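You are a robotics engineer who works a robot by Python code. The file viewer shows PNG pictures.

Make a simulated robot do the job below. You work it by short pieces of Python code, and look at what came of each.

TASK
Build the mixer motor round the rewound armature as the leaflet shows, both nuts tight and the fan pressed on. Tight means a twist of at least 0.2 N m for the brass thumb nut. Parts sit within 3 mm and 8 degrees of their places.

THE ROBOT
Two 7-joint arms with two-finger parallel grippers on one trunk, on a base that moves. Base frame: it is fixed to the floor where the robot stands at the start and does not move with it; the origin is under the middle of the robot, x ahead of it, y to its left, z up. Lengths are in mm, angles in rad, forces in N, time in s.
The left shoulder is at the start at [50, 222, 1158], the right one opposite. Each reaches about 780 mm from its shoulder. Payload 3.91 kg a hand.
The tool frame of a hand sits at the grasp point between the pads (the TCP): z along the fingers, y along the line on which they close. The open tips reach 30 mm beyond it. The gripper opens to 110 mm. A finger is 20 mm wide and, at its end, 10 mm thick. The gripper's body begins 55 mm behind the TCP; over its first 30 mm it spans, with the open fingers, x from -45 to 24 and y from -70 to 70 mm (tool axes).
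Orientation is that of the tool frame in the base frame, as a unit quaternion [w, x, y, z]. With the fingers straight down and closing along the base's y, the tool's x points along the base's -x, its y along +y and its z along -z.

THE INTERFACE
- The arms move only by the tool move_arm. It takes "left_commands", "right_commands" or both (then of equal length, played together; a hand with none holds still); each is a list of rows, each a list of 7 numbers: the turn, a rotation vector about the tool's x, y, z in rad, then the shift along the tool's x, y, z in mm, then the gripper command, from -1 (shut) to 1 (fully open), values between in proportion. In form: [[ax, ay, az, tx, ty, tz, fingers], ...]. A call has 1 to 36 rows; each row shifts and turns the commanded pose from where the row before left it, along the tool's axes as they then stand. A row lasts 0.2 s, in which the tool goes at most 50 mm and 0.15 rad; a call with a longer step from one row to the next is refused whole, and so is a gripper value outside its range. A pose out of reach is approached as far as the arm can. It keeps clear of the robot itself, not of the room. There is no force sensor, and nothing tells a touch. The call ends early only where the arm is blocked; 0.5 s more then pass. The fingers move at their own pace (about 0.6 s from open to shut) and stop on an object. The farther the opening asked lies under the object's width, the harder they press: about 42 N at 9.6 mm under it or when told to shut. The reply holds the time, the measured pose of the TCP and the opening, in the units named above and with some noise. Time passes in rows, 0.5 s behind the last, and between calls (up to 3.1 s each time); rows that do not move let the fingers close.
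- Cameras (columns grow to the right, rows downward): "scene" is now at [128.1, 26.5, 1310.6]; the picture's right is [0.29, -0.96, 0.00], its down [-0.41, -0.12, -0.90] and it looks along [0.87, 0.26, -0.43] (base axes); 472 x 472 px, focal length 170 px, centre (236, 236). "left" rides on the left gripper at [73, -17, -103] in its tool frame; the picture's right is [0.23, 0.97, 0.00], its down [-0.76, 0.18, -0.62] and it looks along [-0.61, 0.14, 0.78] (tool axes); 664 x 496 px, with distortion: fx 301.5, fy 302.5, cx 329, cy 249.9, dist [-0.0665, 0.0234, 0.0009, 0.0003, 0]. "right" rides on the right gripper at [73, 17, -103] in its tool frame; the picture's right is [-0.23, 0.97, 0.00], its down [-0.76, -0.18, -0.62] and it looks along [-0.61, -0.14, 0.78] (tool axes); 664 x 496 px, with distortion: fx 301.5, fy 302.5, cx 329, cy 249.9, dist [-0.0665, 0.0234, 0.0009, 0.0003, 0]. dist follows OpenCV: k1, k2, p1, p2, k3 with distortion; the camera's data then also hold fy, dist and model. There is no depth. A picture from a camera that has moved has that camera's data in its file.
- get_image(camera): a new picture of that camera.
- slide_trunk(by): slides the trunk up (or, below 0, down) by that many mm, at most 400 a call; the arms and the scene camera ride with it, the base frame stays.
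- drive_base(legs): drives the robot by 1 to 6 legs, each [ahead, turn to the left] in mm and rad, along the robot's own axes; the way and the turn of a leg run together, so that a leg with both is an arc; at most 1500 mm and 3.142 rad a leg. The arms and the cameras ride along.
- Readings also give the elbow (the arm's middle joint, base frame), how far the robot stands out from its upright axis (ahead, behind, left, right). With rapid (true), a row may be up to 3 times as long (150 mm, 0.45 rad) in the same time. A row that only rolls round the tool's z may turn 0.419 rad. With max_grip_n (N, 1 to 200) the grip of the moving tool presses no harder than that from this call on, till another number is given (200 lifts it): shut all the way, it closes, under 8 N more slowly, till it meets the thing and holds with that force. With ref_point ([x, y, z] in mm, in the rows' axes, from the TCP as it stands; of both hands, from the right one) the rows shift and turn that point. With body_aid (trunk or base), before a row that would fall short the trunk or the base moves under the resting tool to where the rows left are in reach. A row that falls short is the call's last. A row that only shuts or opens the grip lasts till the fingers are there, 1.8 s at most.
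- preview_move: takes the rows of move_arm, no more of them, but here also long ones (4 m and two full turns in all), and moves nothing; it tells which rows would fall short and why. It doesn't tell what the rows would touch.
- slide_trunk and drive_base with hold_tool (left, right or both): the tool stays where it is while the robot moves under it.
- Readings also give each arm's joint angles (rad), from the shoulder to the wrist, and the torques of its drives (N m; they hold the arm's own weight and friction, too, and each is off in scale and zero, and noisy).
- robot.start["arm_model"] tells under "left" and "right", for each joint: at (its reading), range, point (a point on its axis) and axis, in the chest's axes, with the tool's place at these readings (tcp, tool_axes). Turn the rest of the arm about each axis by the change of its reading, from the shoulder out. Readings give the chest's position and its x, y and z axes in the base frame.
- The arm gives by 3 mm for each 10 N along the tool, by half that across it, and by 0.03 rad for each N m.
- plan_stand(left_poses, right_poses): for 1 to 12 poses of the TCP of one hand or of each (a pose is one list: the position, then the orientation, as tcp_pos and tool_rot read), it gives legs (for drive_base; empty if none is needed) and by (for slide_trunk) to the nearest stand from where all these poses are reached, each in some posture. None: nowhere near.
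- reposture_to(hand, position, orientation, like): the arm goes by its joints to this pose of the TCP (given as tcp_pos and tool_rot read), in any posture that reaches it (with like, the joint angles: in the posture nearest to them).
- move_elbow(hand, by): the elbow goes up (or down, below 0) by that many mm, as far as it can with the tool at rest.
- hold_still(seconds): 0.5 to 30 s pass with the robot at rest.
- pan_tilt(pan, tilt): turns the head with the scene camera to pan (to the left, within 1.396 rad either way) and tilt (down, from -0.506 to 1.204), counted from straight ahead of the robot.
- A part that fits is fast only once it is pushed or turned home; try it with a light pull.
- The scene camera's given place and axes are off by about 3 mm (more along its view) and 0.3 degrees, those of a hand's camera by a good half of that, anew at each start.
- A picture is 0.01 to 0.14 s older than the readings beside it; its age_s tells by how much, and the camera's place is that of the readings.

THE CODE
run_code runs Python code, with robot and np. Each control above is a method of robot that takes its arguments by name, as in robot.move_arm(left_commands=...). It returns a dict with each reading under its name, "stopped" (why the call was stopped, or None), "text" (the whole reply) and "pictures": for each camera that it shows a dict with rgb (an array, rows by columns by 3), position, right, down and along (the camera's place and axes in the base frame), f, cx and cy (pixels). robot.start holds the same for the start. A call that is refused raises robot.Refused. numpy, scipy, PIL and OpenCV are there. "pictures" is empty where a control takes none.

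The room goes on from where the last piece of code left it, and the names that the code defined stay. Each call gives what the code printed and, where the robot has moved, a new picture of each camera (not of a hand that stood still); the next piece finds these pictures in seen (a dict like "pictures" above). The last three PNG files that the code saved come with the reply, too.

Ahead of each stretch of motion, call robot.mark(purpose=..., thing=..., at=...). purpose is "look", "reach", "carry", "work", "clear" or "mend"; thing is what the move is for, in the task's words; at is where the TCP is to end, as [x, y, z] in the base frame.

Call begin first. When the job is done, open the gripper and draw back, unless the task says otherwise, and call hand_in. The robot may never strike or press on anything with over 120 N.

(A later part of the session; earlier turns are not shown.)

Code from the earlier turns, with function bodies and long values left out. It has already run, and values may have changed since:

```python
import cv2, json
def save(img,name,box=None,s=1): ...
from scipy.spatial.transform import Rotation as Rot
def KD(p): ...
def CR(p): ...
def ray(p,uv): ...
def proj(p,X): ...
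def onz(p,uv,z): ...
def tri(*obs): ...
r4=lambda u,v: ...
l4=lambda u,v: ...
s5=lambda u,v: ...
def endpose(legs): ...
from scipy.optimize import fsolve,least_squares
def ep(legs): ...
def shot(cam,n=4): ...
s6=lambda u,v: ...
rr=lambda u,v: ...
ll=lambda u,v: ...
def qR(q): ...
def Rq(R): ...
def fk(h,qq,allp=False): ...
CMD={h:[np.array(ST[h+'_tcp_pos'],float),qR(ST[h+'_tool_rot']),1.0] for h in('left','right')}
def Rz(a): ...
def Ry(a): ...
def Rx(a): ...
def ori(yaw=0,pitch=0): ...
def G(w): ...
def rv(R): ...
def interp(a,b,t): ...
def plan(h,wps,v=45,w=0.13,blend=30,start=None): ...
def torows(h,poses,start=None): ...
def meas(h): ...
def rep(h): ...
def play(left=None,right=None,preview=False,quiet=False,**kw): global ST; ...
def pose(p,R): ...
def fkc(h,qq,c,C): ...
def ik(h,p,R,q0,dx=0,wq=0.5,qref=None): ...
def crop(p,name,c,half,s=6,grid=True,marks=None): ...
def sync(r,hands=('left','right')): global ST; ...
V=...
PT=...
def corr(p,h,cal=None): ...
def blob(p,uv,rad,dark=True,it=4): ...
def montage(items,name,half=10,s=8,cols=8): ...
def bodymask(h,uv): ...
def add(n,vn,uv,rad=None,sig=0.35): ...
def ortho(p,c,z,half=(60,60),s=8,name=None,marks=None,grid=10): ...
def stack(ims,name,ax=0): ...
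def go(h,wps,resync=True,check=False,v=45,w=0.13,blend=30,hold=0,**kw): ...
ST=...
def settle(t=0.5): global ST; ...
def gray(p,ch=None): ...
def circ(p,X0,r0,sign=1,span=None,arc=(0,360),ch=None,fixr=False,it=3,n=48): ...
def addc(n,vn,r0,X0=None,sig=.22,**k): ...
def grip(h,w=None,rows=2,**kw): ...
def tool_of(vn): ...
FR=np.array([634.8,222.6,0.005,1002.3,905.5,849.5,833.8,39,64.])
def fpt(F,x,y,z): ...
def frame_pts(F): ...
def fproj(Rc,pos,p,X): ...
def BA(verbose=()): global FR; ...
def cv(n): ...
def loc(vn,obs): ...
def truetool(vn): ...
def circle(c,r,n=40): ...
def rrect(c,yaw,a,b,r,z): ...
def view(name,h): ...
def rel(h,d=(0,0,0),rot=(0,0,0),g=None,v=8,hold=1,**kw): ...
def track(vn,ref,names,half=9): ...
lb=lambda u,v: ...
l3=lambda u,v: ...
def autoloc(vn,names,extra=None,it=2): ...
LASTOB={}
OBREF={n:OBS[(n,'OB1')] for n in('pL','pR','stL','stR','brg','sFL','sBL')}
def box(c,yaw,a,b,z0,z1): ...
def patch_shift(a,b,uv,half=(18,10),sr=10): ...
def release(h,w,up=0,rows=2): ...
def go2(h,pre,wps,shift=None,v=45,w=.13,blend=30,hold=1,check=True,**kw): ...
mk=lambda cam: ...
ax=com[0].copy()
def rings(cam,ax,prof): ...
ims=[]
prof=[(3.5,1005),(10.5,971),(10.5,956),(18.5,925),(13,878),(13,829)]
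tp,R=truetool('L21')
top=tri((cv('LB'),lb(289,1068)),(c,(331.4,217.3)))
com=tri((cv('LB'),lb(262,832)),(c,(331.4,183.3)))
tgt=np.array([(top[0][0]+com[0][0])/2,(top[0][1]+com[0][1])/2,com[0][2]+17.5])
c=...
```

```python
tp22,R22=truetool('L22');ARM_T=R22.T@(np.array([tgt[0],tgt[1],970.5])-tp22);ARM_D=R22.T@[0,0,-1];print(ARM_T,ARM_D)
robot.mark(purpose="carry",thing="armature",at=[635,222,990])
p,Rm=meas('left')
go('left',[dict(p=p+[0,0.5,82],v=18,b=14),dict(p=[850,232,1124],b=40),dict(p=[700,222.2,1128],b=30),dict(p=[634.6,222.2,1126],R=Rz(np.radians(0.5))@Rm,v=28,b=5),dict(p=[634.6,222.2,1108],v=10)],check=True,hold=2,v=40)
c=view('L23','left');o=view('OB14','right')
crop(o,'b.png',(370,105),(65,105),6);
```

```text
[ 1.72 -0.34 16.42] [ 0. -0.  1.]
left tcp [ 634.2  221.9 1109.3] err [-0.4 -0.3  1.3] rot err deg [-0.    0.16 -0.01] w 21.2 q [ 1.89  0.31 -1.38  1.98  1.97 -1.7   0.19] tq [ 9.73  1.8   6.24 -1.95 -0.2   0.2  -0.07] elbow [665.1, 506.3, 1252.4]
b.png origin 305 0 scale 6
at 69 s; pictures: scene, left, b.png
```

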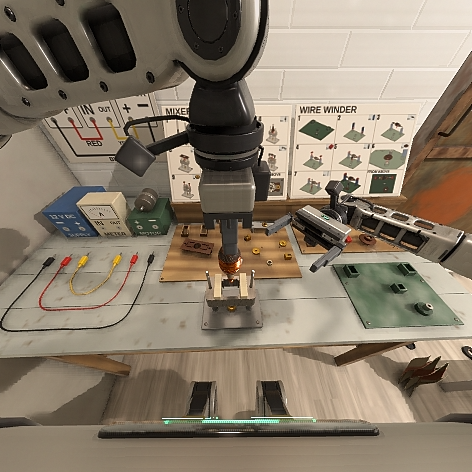

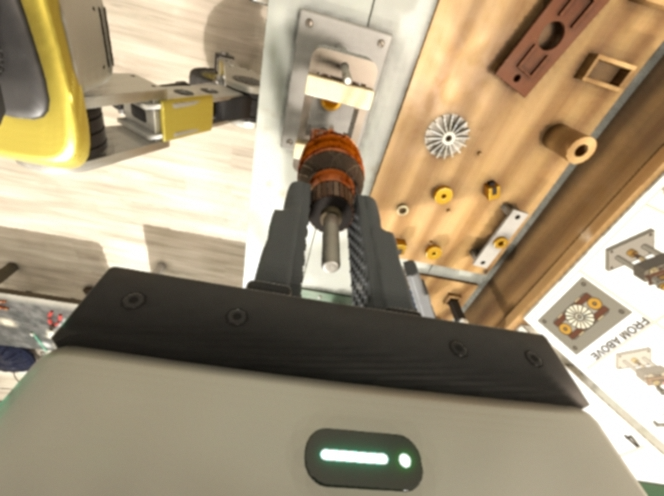

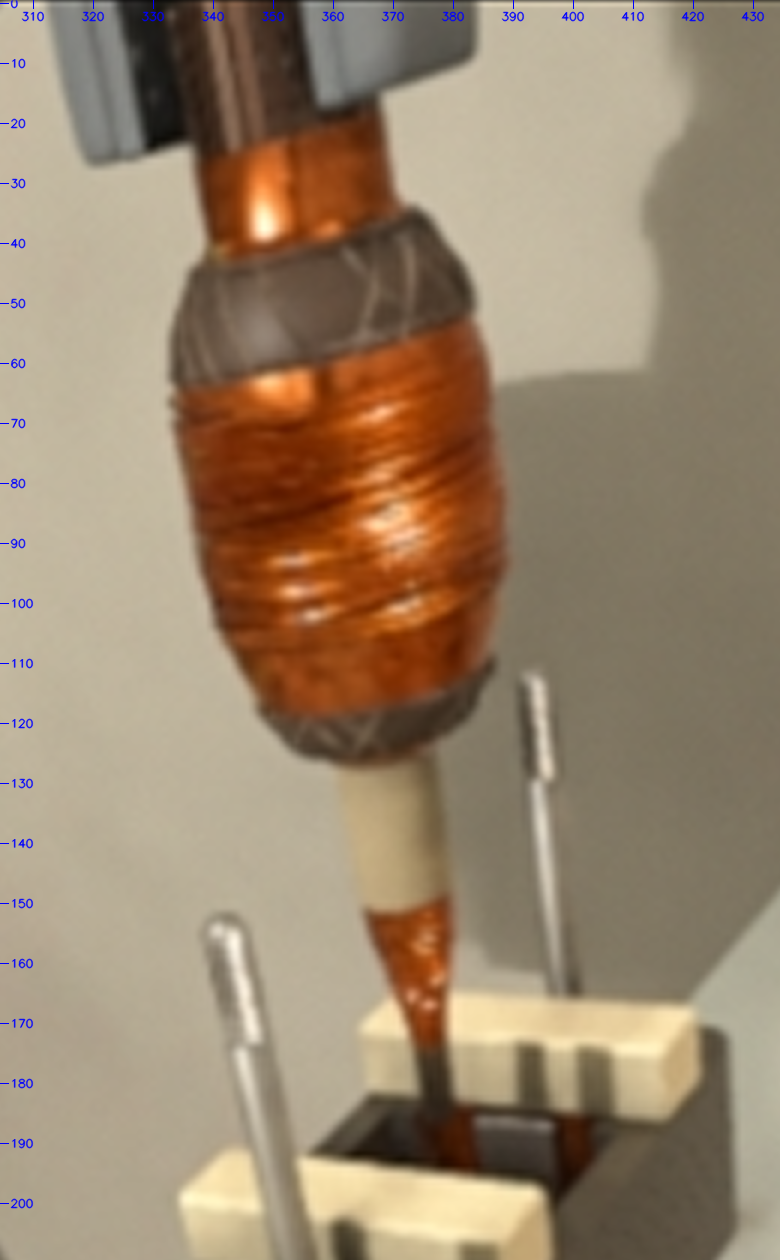

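```python
c=autoloc('L23',['fan','PR','brL','brR','nut1','spc'][:5]);ob=track('L23','L6',['sFL','sBL'],6);c=loc('L23',{**LASTOB['L23'],**ob})
tp,R=truetool('L23');o=loc('OB14',OBREF)
a0=tp+R@ARM_T;d=R@ARM_D;print(tp,a0,d*1000,a0+d*140,FR[:2],patch_shift(V['L22'][0],V['L23'][0],(331,267),(7,7)))
axis=lambda cam,a0,d,L=(0,145):proj(cam,np.array([a0+d*t for t in np.linspace(*L,12)]))
def sil(cam,a0,d,prof):
    out=[]
    for s in(1,-1):
        P=[]
        for r,t in prof:
            X=a0+d*t;n=np.cross(d,X-cam['position']);P.append(X+s*r*n/np.linalg.norm(n))
        out.append(proj(cam,np.array(P)))
    return out
AP=[(10.5,0),(10.5,15),(11,15),(11,28),(17,29),(19,44),(19.5,66),(16,86),(7,92),(7,113),(2.5,132),(2.5,143)]
crop(o,'b.png',(365,105),(45,100),7,marks=sil(o,a0,d,AP)+[axis(o,a0,d)]);
s=robot.get_image(camera='scene')['pictures']['scene'];crop(s,'a.png',(231,280),(35,55),10);
```

```text
loc L23 [ 0.4   0.36  0.29 -0.39  0.55  0.85] res {'fan': [0.1, 0.1], 'PR': [0.1, 0.1], 'brL': [0.0, -0.0], 'brR': [0.0, -0.1], 'nut1': [-0.2, -0.1]}
loc L23 [ 0.45  0.29  0.25 -0.33  0.35  1.27] res {'fan': [0.0, 0.2], 'PR': [0.0, 0.1], 'brL': [0.0, -0.0], 'brR': [0.1, -0.1], 'nut1': [-0.2, -0.0], 'sFL': [0.0, -0.1], 'sBL': [0.1, -0.0]}
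loc OB14 [-0.16 -0.06  0.19  0.05  0.07  0.5 ] res {'pL': [0.2, 0.2], 'pR': [-0.1, 0.0], 'stL': [0.2, 0.2], 'stR': [-0.1, -0.4], 'brg': [-0.3, -0.1], 'sFL': [0.3, 0.1], 'sBL': [-0.0, -0.1]}
[ 634.78  221.61 1109.31] [ 634.39  223.32 1092.89] [  -3.12    0.88 -999.99] [633.95 223.44 952.89] [634.6  223.39] (np.int64(0), np.int64(0), 0.75)
b.png origin 320 5 scale 7
a.png origin 196 225 scale 10
at 69 s; pictures: b.png, a.png
```

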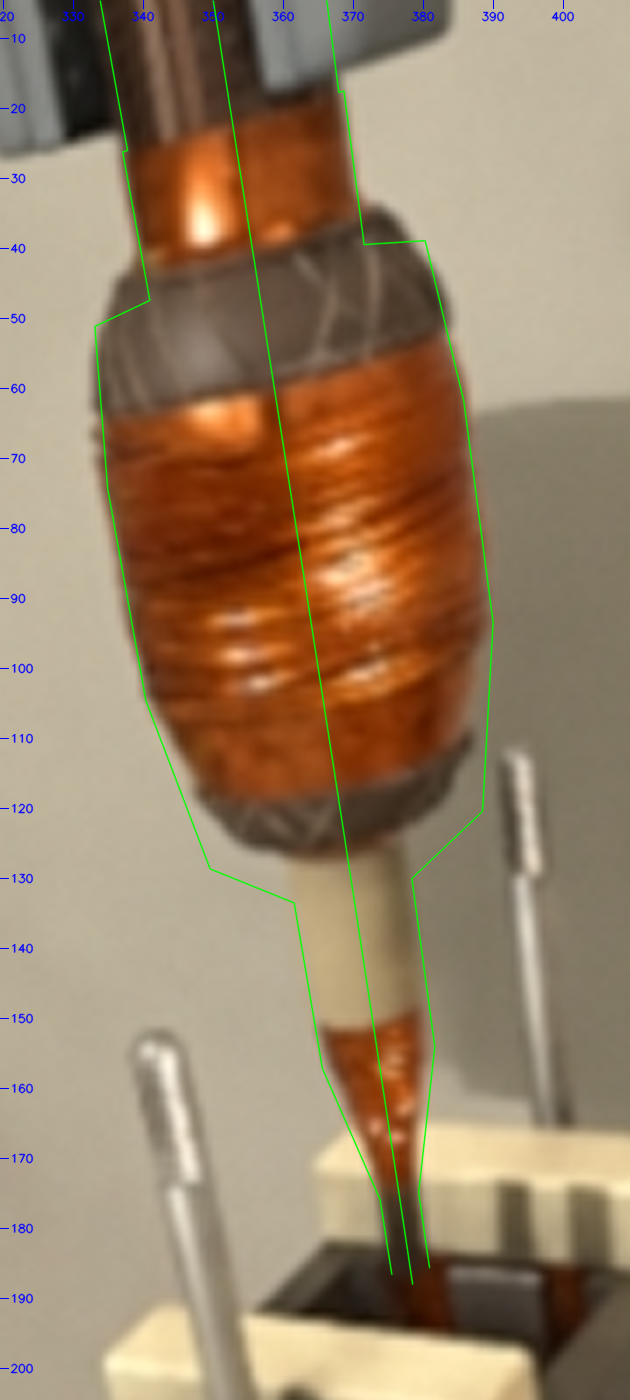

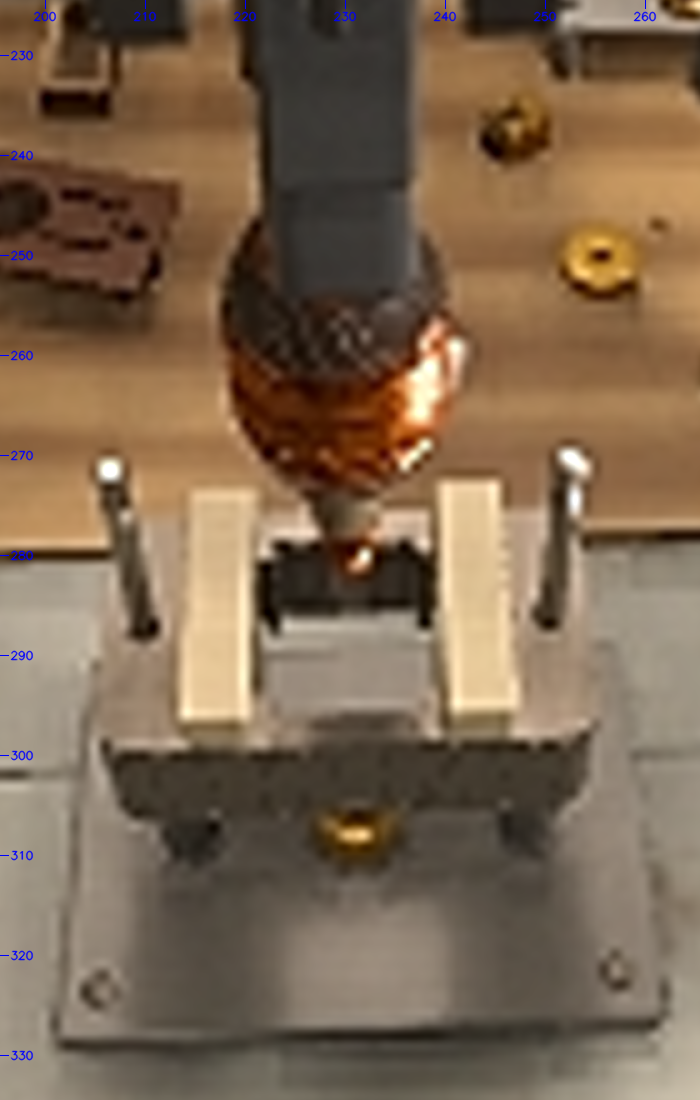

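```python
p0,R0_=CMD['left'][0].copy(),CMD['left'][1]
go('left',[dict(p=p0+[0.3,0.2,-50],R=Ry(np.radians(-0.3))@R0_,v=18,b=3),dict(p=p0+[0.3,0.2,-96],v=8)],resync=False,hold=1)
c=view('L24','left');o=view('OB15','right')
c=autoloc('L24',['fan','PR','brL','brR','nut1']);ob=track('L24','L9',['sFL','sBL'],6);c=loc('L24',{**LASTOB['L24'],**ob})
tp,R=truetool('L24');o=loc('OB15',OBREF)
a0=tp+R@ARM_T;d=R@ARM_D;print(tp,a0,d*1000,a0+d*140,FR[:2],patch_shift(V['L22'][0],V['L24'][0],(331,267),(7,7)))
crop(o,'b.png',(380,195),(50,95),6,marks=[axis(o,a0,d)]);
s=robot.get_image(camera='scene')['pictures']['scene'];crop(s,'a.png',(231,295),(35,35),10);
```

```text
left tcp [ 637.3  226.7 1022.2] err [ 2.4  4.3 10.2] rot err deg [ 0.65 -0.34  0.31] w 21.6 q [ 1.75  0.32 -1.55  2.08  1.75 -1.57  0.23] tq [ 4.58 -2.63  2.55  0.01 -0.5   2.72 -0.09] elbow [678.0, 509.9, 1212.1]
loc L24 [-0.32  0.07  0.16  0.17 -1.1  -0.16] res {'fan': [-0.2, 0.2], 'PR': [0.0, -0.0], 'brL': [0.1, -0.0], 'brR': [-0.0, -0.1], 'nut1': [-0.2, 0.1]}
loc L24 [-0.49  0.33  0.31  0.18 -0.47 -1.2 ] res {'fan': [-0.1, 0.0], 'PR': [0.2, -0.1], 'brL': [0.0, -0.0], 'brR': [-0.1, -0.1], 'nut1': [-0.2, -0.0], 'sFL': [0.1, 0.2], 'sBL': [-0.2, -0.0]}
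loc OB15 [ 0.35  0.34 -0.38 -0.56  2.1   0.31] res {'pL': [0.3, -0.3], 'pR': [-0.1, 0.0], 'stL': [0.3, 0.2], 'stR': [0.0, -0.0], 'brg': [-0.1, 0.2], 'sFL': [0.2, 0.1], 'sBL': [0.2, -0.1]}
[ 636.87  226.15 1022.14] [ 636.65  228.02 1005.73] [   8.21   10.74 -999.91] [637.8  229.52 865.75] [634.6  223.39] (np.int64(9), np.int64(-5), 0.64)
b.png origin 330 100 scale 6
a.png origin 196 260 scale 10
at 71 s; pictures: scene, right, left, b.png, a.png
```

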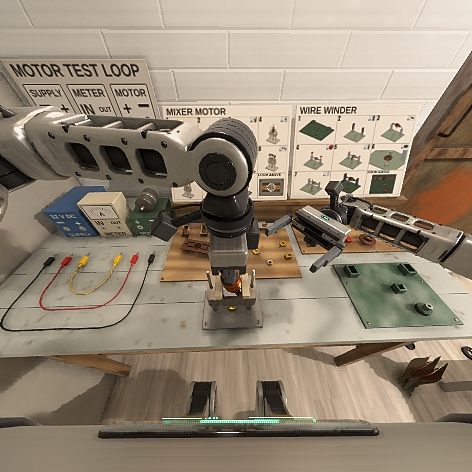

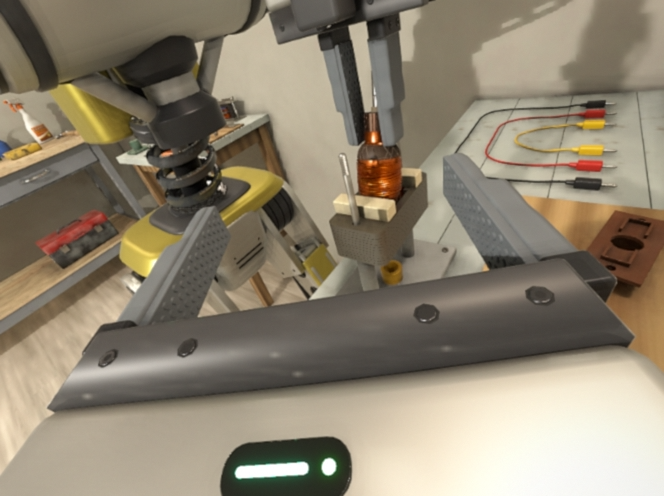

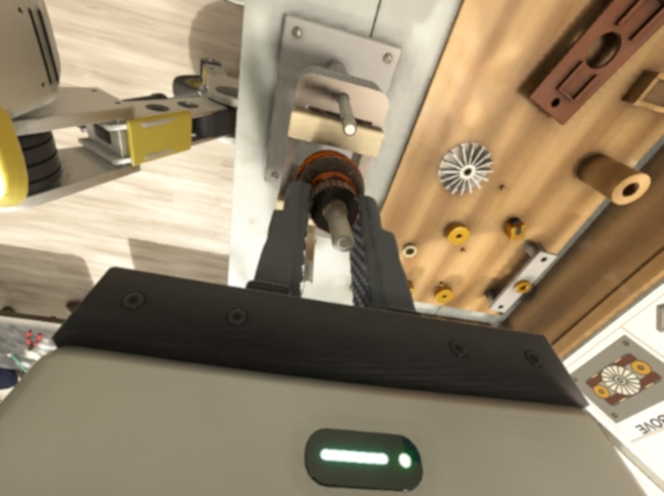

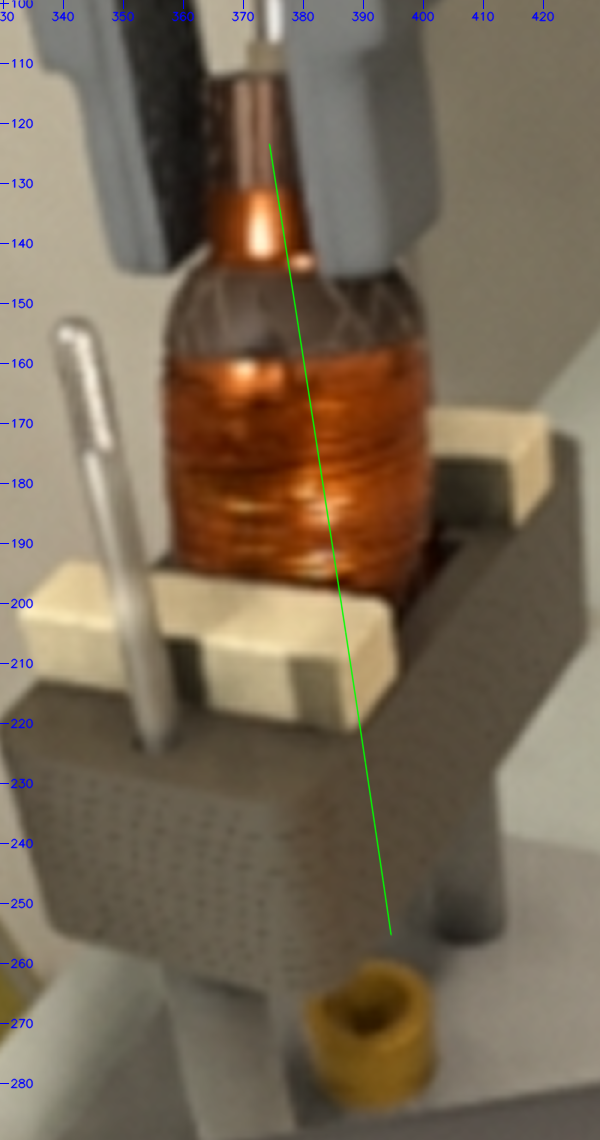

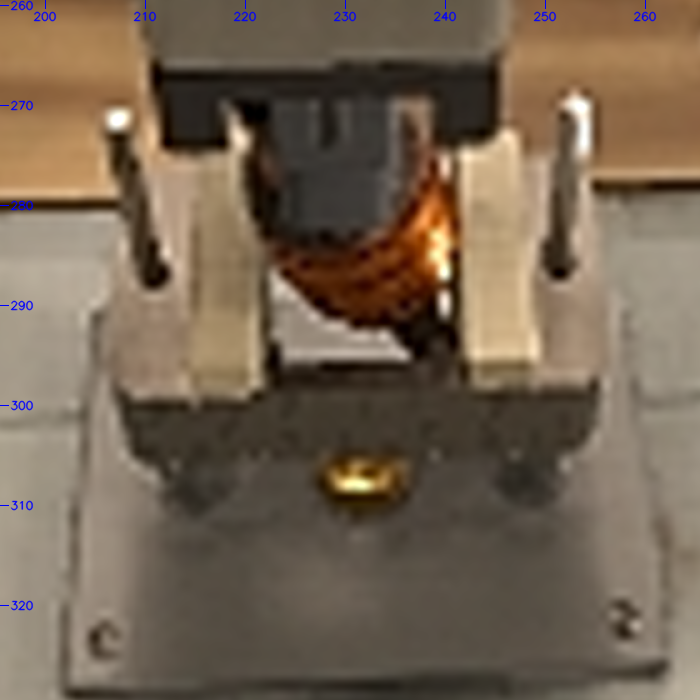

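```python
crop(c,'a.png',(332,180),(65,90),7);crop(o,'b.png',(378,150),(55,85),7);
print(ST['text'])
```

```text
a.png origin 267 90 scale 7
b.png origin 323 65 scale 7
clock: 71.1
left_tcp_pos: [637.3, 226.7, 1022.2]
left_tool_rot: [0.001, 0.702, 0.712, 0.007]
left_width: 21.6
left_joint angles: [1.752, 0.321, -1.546, 2.082, 1.754, -1.569, 0.227]
left_joint torques: [4.58, -2.63, 2.55, 0.01, -0.5, 2.72, -0.09]
left_elbow: [678.0, 509.9, 1212.1]
right_tcp_pos: [693.6, 82.2, 1013.4]
right_tool_rot: [0.629, -0.326, -0.628, -0.324]
right_width: 110.0
right_joint angles: [1.052, 0.859, -1.297, 1.515, -0.325, 1.576, -1.712]
right_joint torques: [12.11, 2.56, 4.89, 2.84, 1.14, 0.3, 0.01]
right_elbow: [562.4, -221.9, 1058.9]
left joints allow a turn about the tool's z of: [3.142, -2.793]
trunk travel left (down, up): [-401.0, 82.0]
robot x, y, heading: [336.1, 217.0, -0.025]
stands out: [525.0, 293.0, 351.0, 502.0]
chest position: [335.9, 219.6, 1159.2]
chest axes: [[0.9998, -0.0221, 0.001], [0.0221, 0.9998, -0.0015], [-0.0009, 0.0015, 1.0]]
head pan, tilt: [-0.002, 0.801]
at 71 s; pictures: a.png, b.png
```

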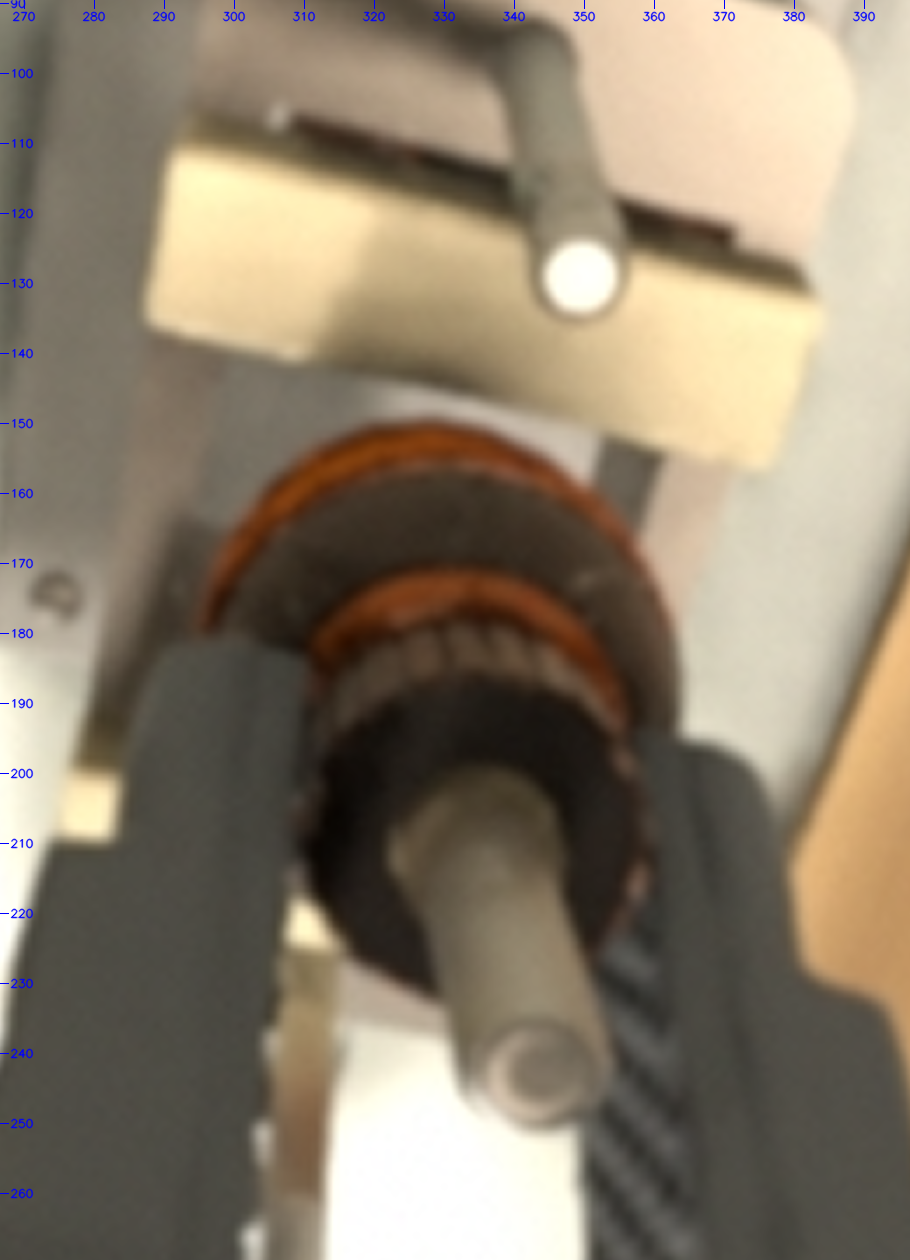

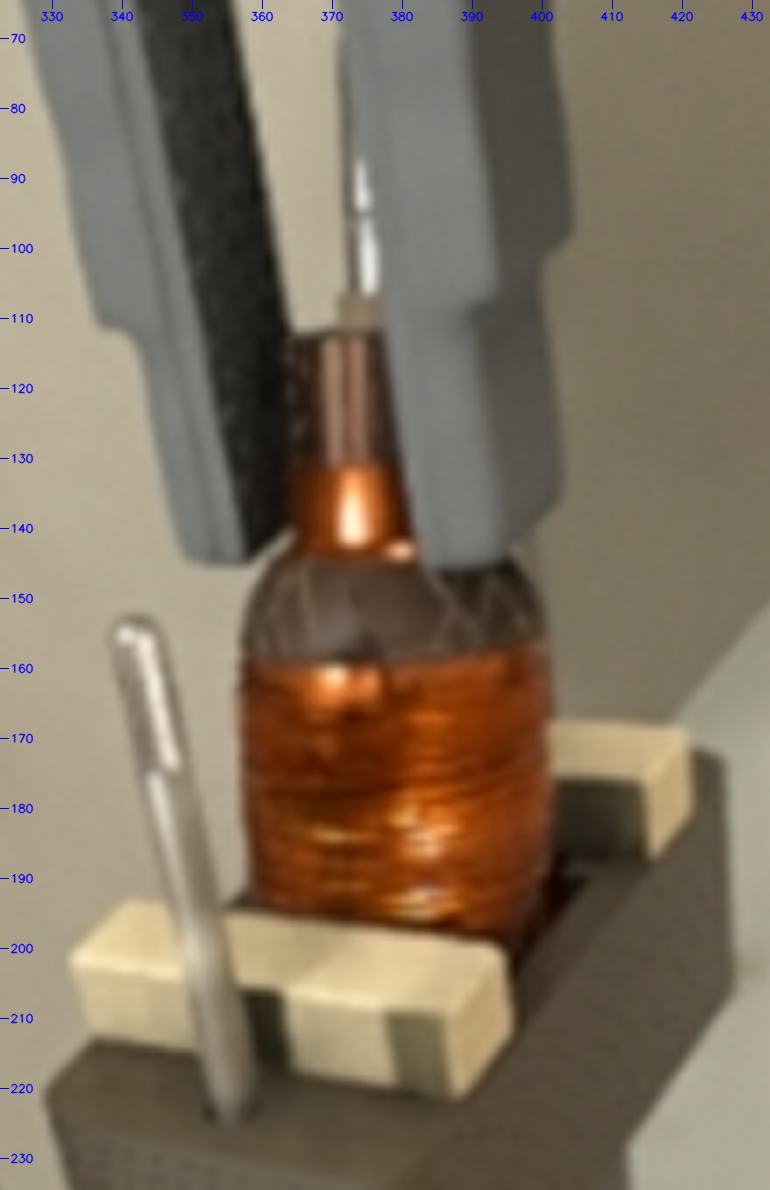

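```python
def fit_arm(c,o,comm,top,omid,ocv=None,x0=None):
    def f(x):
        a=x[:3];d=np.array([x[3],x[4],-1.]);d/=np.linalg.norm(d)
        r=[*(proj(c,a)-comm),*(proj(c,a-35.8*d)-top)]
        A=axis(o,a,d,(-20,145))
        for u,v in omid: r.append(np.interp(v,A[:,1],A[:,0])-u)
        if ocv is not None: r.append(.7*(proj(o,a)[1]-ocv))
        return np.array(r)
    s=least_squares(f,x0 if x0 is not None else [636,228,1014,0,0]);x=s.x;d=np.array([x[3],x[4],-1.]);d/=np.linalg.norm(d)
    print('a0',x[:3],'tilt deg',np.degrees(np.arctan(x[3:5])),'res',s.fun);return x[:3],d
a0,d=fit_arm(c,o,(334.7,210.5),(343.3,242.5),[(378,122),(379,160),(379.2,175),(379.3,190)],111)
for t in(0,15,28,44,66,76,86,113,143): print(t,a0+d*t)
print('in tool',R.T@(a0-tp),R.T@d)
crop(o,'b.png',(378,160),(55,110),5,marks=sil(o,a0,d,AP));
```

```text
a0 [ 636.56  235.24 1013.3 ] tilt deg [  0.73 -14.02] res [ 0.44 -0.12 -0.06  0.02 -0.52 -0.33 -0.08  0.25 -0.01]
0 [ 636.56  235.24 1013.3 ]
15 [636.74 231.61 998.75]
28 [636.91 228.46 986.14]
44 [637.1  224.58 970.62]
66 [637.38 219.25 949.27]
76 [637.5  216.83 939.57]
86 [637.63 214.41 929.87]
113 [637.96 207.86 903.68]
143 [638.34 200.59 874.57]
in tool [ 9.02 -0.25  8.92] [-0.25 -0.    0.97]
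b.png origin 323 50 scale 5
at 71 s; pictures: b.png
```

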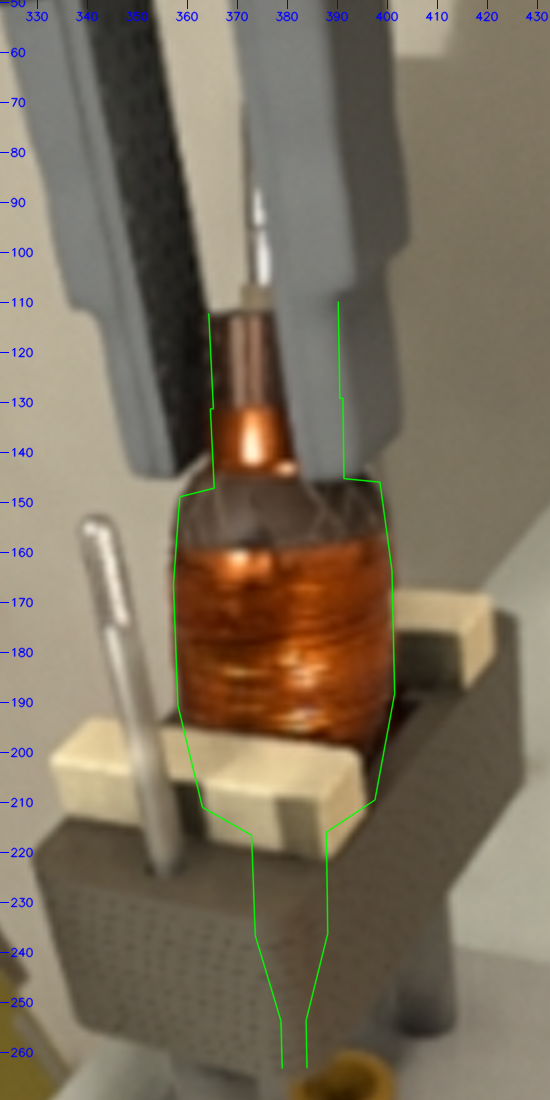

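```python
mk=[circle([FR[0],FR[1],0],19.5)]+[box(fpt(FR,0,s,0),FR[2],26.7,7,0,0)[0] for s in(28.4,-27.4)]
stack([ortho(cv(v),[635,225],952.7,(35,52),9,marks=mk) for v in('L23','L24')],'a.png')
mk=[box(FR,FR[2],20.25,35.5,0,0)[0],circle([FR[0],FR[1],0],19.5)]
stack([ortho(cv(v),[635,225],940.3,(35,52),9,marks=mk) for v in('L23','L24')],'b.png')
```

```text
at 71 s; pictures: a.png, b.png
```

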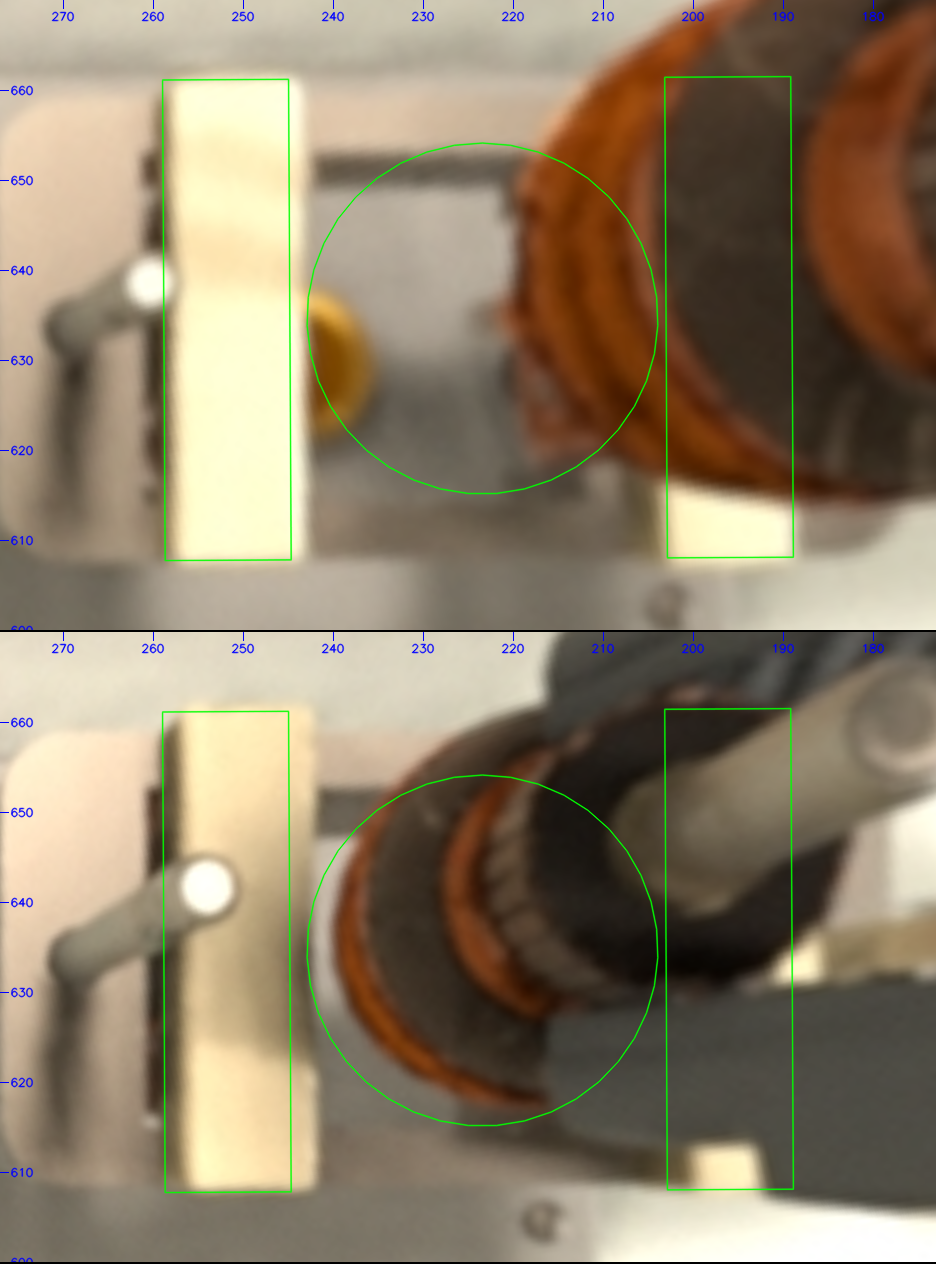

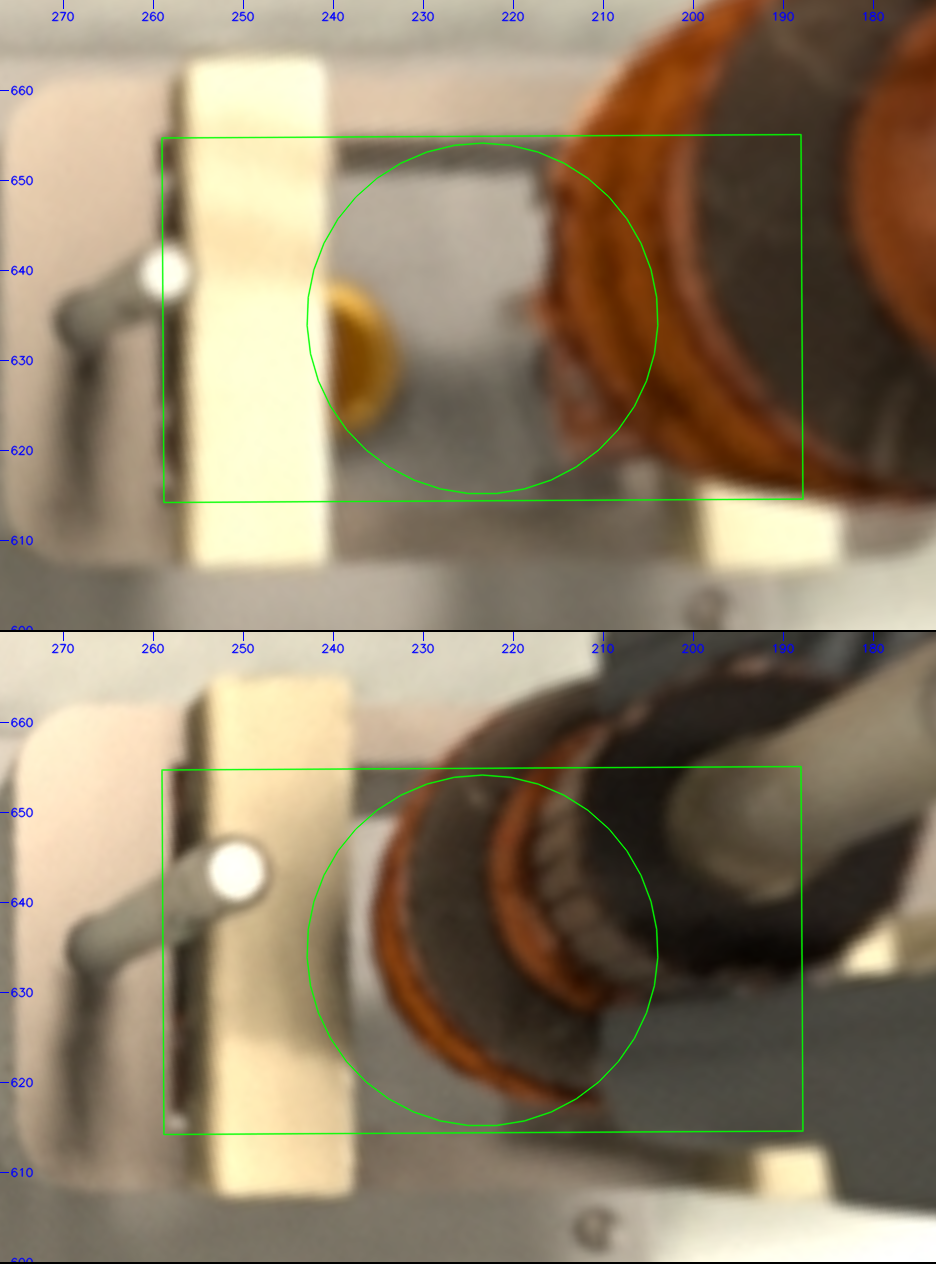

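```python
ARM_T=R.T@(a0-tp);ARM_D=R.T@d
def upright(dtool,yaw=0.3):
    "tool rotation that makes the tool-frame direction dtool point straight down, fingers closing along the frame's x"
    Rb=ori(-90+yaw);v=Rb@dtool;ax_=np.cross(v,[0,0,-1.]);return Rot.from_rotvec(ax_/np.linalg.norm(ax_)*np.arcsin(np.linalg.norm(ax_))).as_matrix()@Rb
def viaref(off,start,wps):
    "wps: (point, R, n rows); off: the point in tool axes"
    X,Ra,g=start[0]+start[1]@off,start[1],start[2];out=[]
    for Y,Rb,n in wps:
        for t in np.linspace(0,1,n+1)[1:]:
            s=interp([X,Ra,g],[np.array(Y,float),Rb,g],t);out.append([s[0]-s[1]@off,s[1],g])
        X,Ra=np.array(Y,float),Rb
    return out
Rup=upright(ARM_D);off=ARM_T+66*ARM_D
robot.mark(purpose="mend",thing="armature",at=list(np.array([634.5,222.8,966])-Rup@off))
bias=np.array([-0.2,-0.6,1.3]) # true minus commanded, as seen in free air
Rc0=Rot.from_rotvec(np.radians([0,-0.16,0])).as_matrix()
start=[tp-bias,Rc0@R,CMD['left'][2]]
ps=[interp(CMD['left'],start,.5),start]+viaref(off,start,[(np.array([636,221.8,960])-bias,start[1],2),(np.array([634.5,222.8,966])-bias,Rc0@Rup,5)])
ps+=[ps[-1]]*2
print([x[0].round(1) for x in ps])
if 'every row' in play(left=ps,preview=True):
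    play(left=ps)
    c=view('L25','left');o=view('OB16','right')
    crop(c,'a.png',(332,180),(65,90),7);crop(o,'b.png',(378,150),(55,85),7);
```

```text
[array([ 636. ,  224.6, 1016.4]), array([ 637.1,  226.8, 1020.8]), array([ 636.3,  228. , 1026.2]), array([ 635.5,  229.3, 1031.6]), array([ 635.4,  225.9, 1033. ]), array([ 635.2,  222.5, 1034.3]), array([ 635.1,  219.2, 1035.4]), array([ 635. ,  215.8, 1036.3]), array([ 634.8,  212.4, 1037.1]), array([ 634.8,  212.4, 1037.1]), array([ 634.8,  212.4, 1037.1])]
preview 11 every row is in reach
left tcp [ 634.5  211.1 1038. ] err [-0.3  -1.34  0.93] rot err deg [ 0.08 -0.05  0.41] w 21.5 q [ 1.83  0.12 -1.58  1.9   1.88 -1.76  0.24] tq [10.2   1.41  6.38 -1.12 -0.05 -0.33 -0.1 ] elbow [678.8, 449.0, 1233.3]
a.png origin 267 90 scale 7
b.png origin 323 65 scale 7
at 73 s; pictures: scene, right, left, a.png, b.png
```

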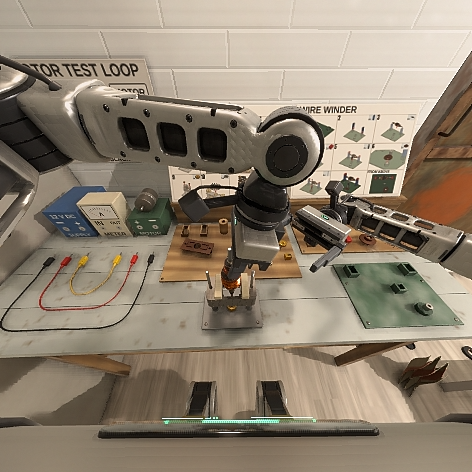

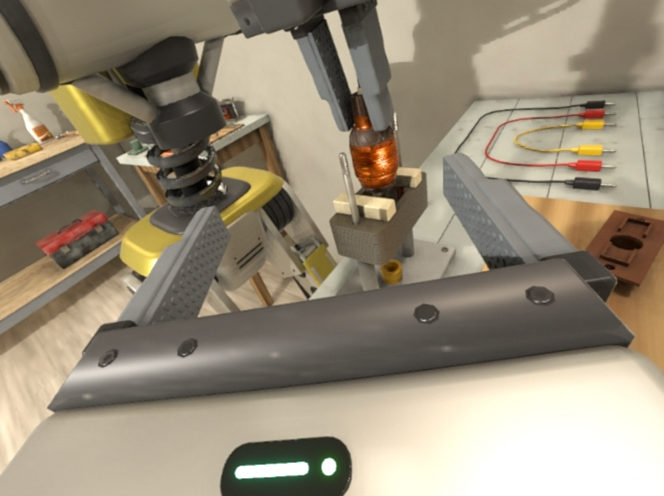

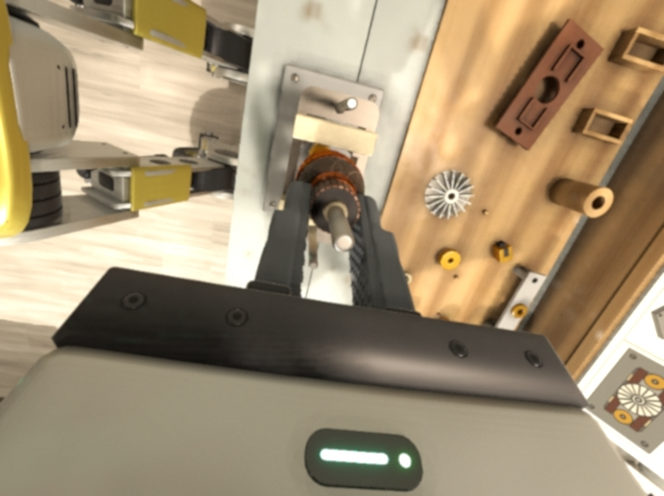

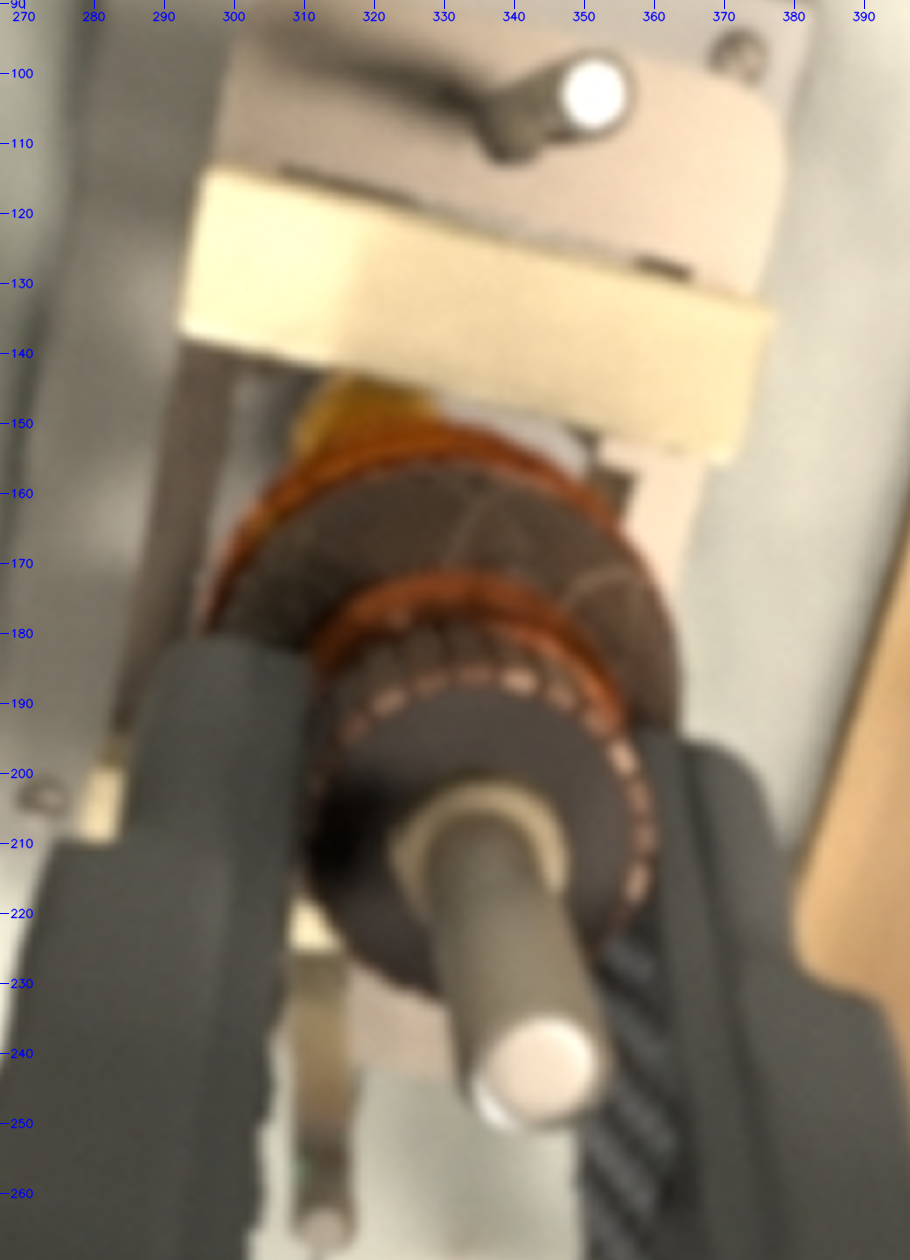

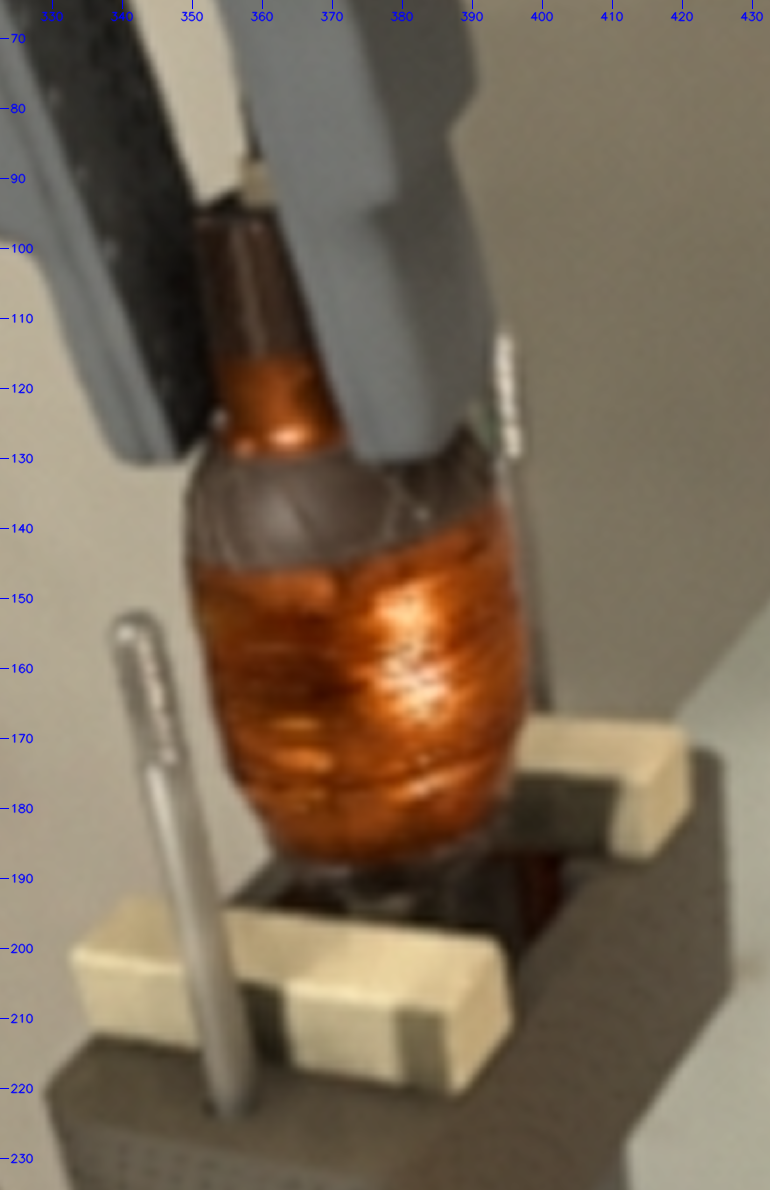

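```python
def subshift(a,b,uv,half=(8,8),sr=4):
    ga,gb=gray(a).astype(np.float32),gray(b).astype(np.float32);u,v=int(round(uv[0])),int(round(uv[1]));hx,hy=half;k=4
    A=cv2.resize(ga[v-hy:v+hy+1,u-hx:u+hx+1],None,fx=k,fy=k,interpolation=cv2.INTER_CUBIC);B=cv2.resize(gb[v-hy-sr:v+hy+sr+1,u-hx-sr:u+hx+sr+1],None,fx=k,fy=k,interpolation=cv2.INTER_CUBIC)
    m=cv2.matchTemplate(B,A,cv2.TM_CCOEFF_NORMED);i,j=np.unravel_index(m.argmax(),m.shape)
    if not(0<i<m.shape[0]-1 and 0<j<m.shape[1]-1): return np.zeros(2),0
    di=.5*(m[i-1,j]-m[i+1,j])/(m[i-1,j]-2*m[i,j]+m[i+1,j]);dj=.5*(m[i,j-1]-m[i,j+1])/(m[i,j-1]-2*m[i,j]+m[i,j+1])
    return np.array([(j+dj)/k-sr,(i+di)/k-sr]),float(m.max())
def obloc(vn,ref='OB1',base=None,feat=(('sBL',(7,5)),('brg',(12,9)),('pR',(6,8)))):
    base=base or OBREF
    sh=[subshift(V[ref][0],V[vn][0],base[n][0],h) for n,h in feat];print('shifts',[(s.round(2),round(q,2)) for s,q in sh])
    good=[s for s,q in sh if q>.8];s=np.median(good,0) if good else np.zeros(2)
    return loc(vn,{n:(u+s,sg) for n,(u,sg) in base.items()})
o=obloc('OB16')
c=autoloc('L25',['fan','PR','PL','nut1']);ob=track('L25','L6',['sFL','sBL'],6)
pl=circ(c,PT['pL'],2.0,sign=0,span=1.3);print('pL',pl)
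c=loc('L25',{**LASTOB['L25'],**ob,'pL':(proj(c,pl[0]),.4)})
tp,R=truetool('L25');a0=tp+R@ARM_T;d=R@ARM_D;print('by hand pose',a0,np.degrees(d[:2]),a0+66*d)
crop(o,'b.png',(374,150),(45,65),9,marks=sil(o,a0,d,AP));
mk=[circle([*(a0+66*d)[:2],0],19.4)]+[box(fpt(FR,0,s,0),FR[2],26.7,7,0,0)[0] for s in(27.5,-27.5)]
stack([ortho(c,[635,225],952.7,(35,52),9,marks=mk),ortho(c,[635,225],940.3,(35,52),9,marks=[box(FR,FR[2],20.25,35.5,0,0)[0],rrect(FR,FR[2],27,53,9,0)])],'a.png')
```

```text
shifts [(array([-0.05,  0.15]), 0.99), (array([-0.7,  0.1]), 0.69), (array([-0.44,  0.54]), 0.59)]
loc OB16 [ 0.08 -0.88 -0.41  1.67  1.53  0.05] res {'pL': [0.2, -0.1], 'pR': [-0.2, -0.1], 'stL': [0.3, 0.2], 'stR': [0.0, -0.3], 'brg': [-0.1, 0.0], 'sFL': [0.3, 0.1], 'sBL': [0.2, -0.1]}
loc L25 [ 0.51  0.22 -0.64  0.1   2.24  1.02] res {'fan': [0.1, -0.0], 'PR': [0.1, 0.0], 'PL': [0.0, -0.1], 'nut1': [-0.1, 0.1]}
pL (array([ 634.28,  267.08, 1001.81]), np.float64(2.074459728919442), 0.034377114243847276)
loc L25 [ 0.68 -0.01 -0.91 -0.71  1.56  0.98] res {'fan': [0.1, -0.0], 'PR': [0.1, 0.0], 'PL': [0.1, -0.1], 'nut1': [-0.1, 0.0], 'sFL': [0.0, -0.1], 'sBL': [-0.3, 0.5], 'pL': [0.2, -0.2]}
by hand pose [ 634.88  222.55 1032.56] [0.33 0.05] [635.27 222.6  966.56]
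b.png origin 329 85 scale 9
at 73 s; pictures: b.png, a.png
```

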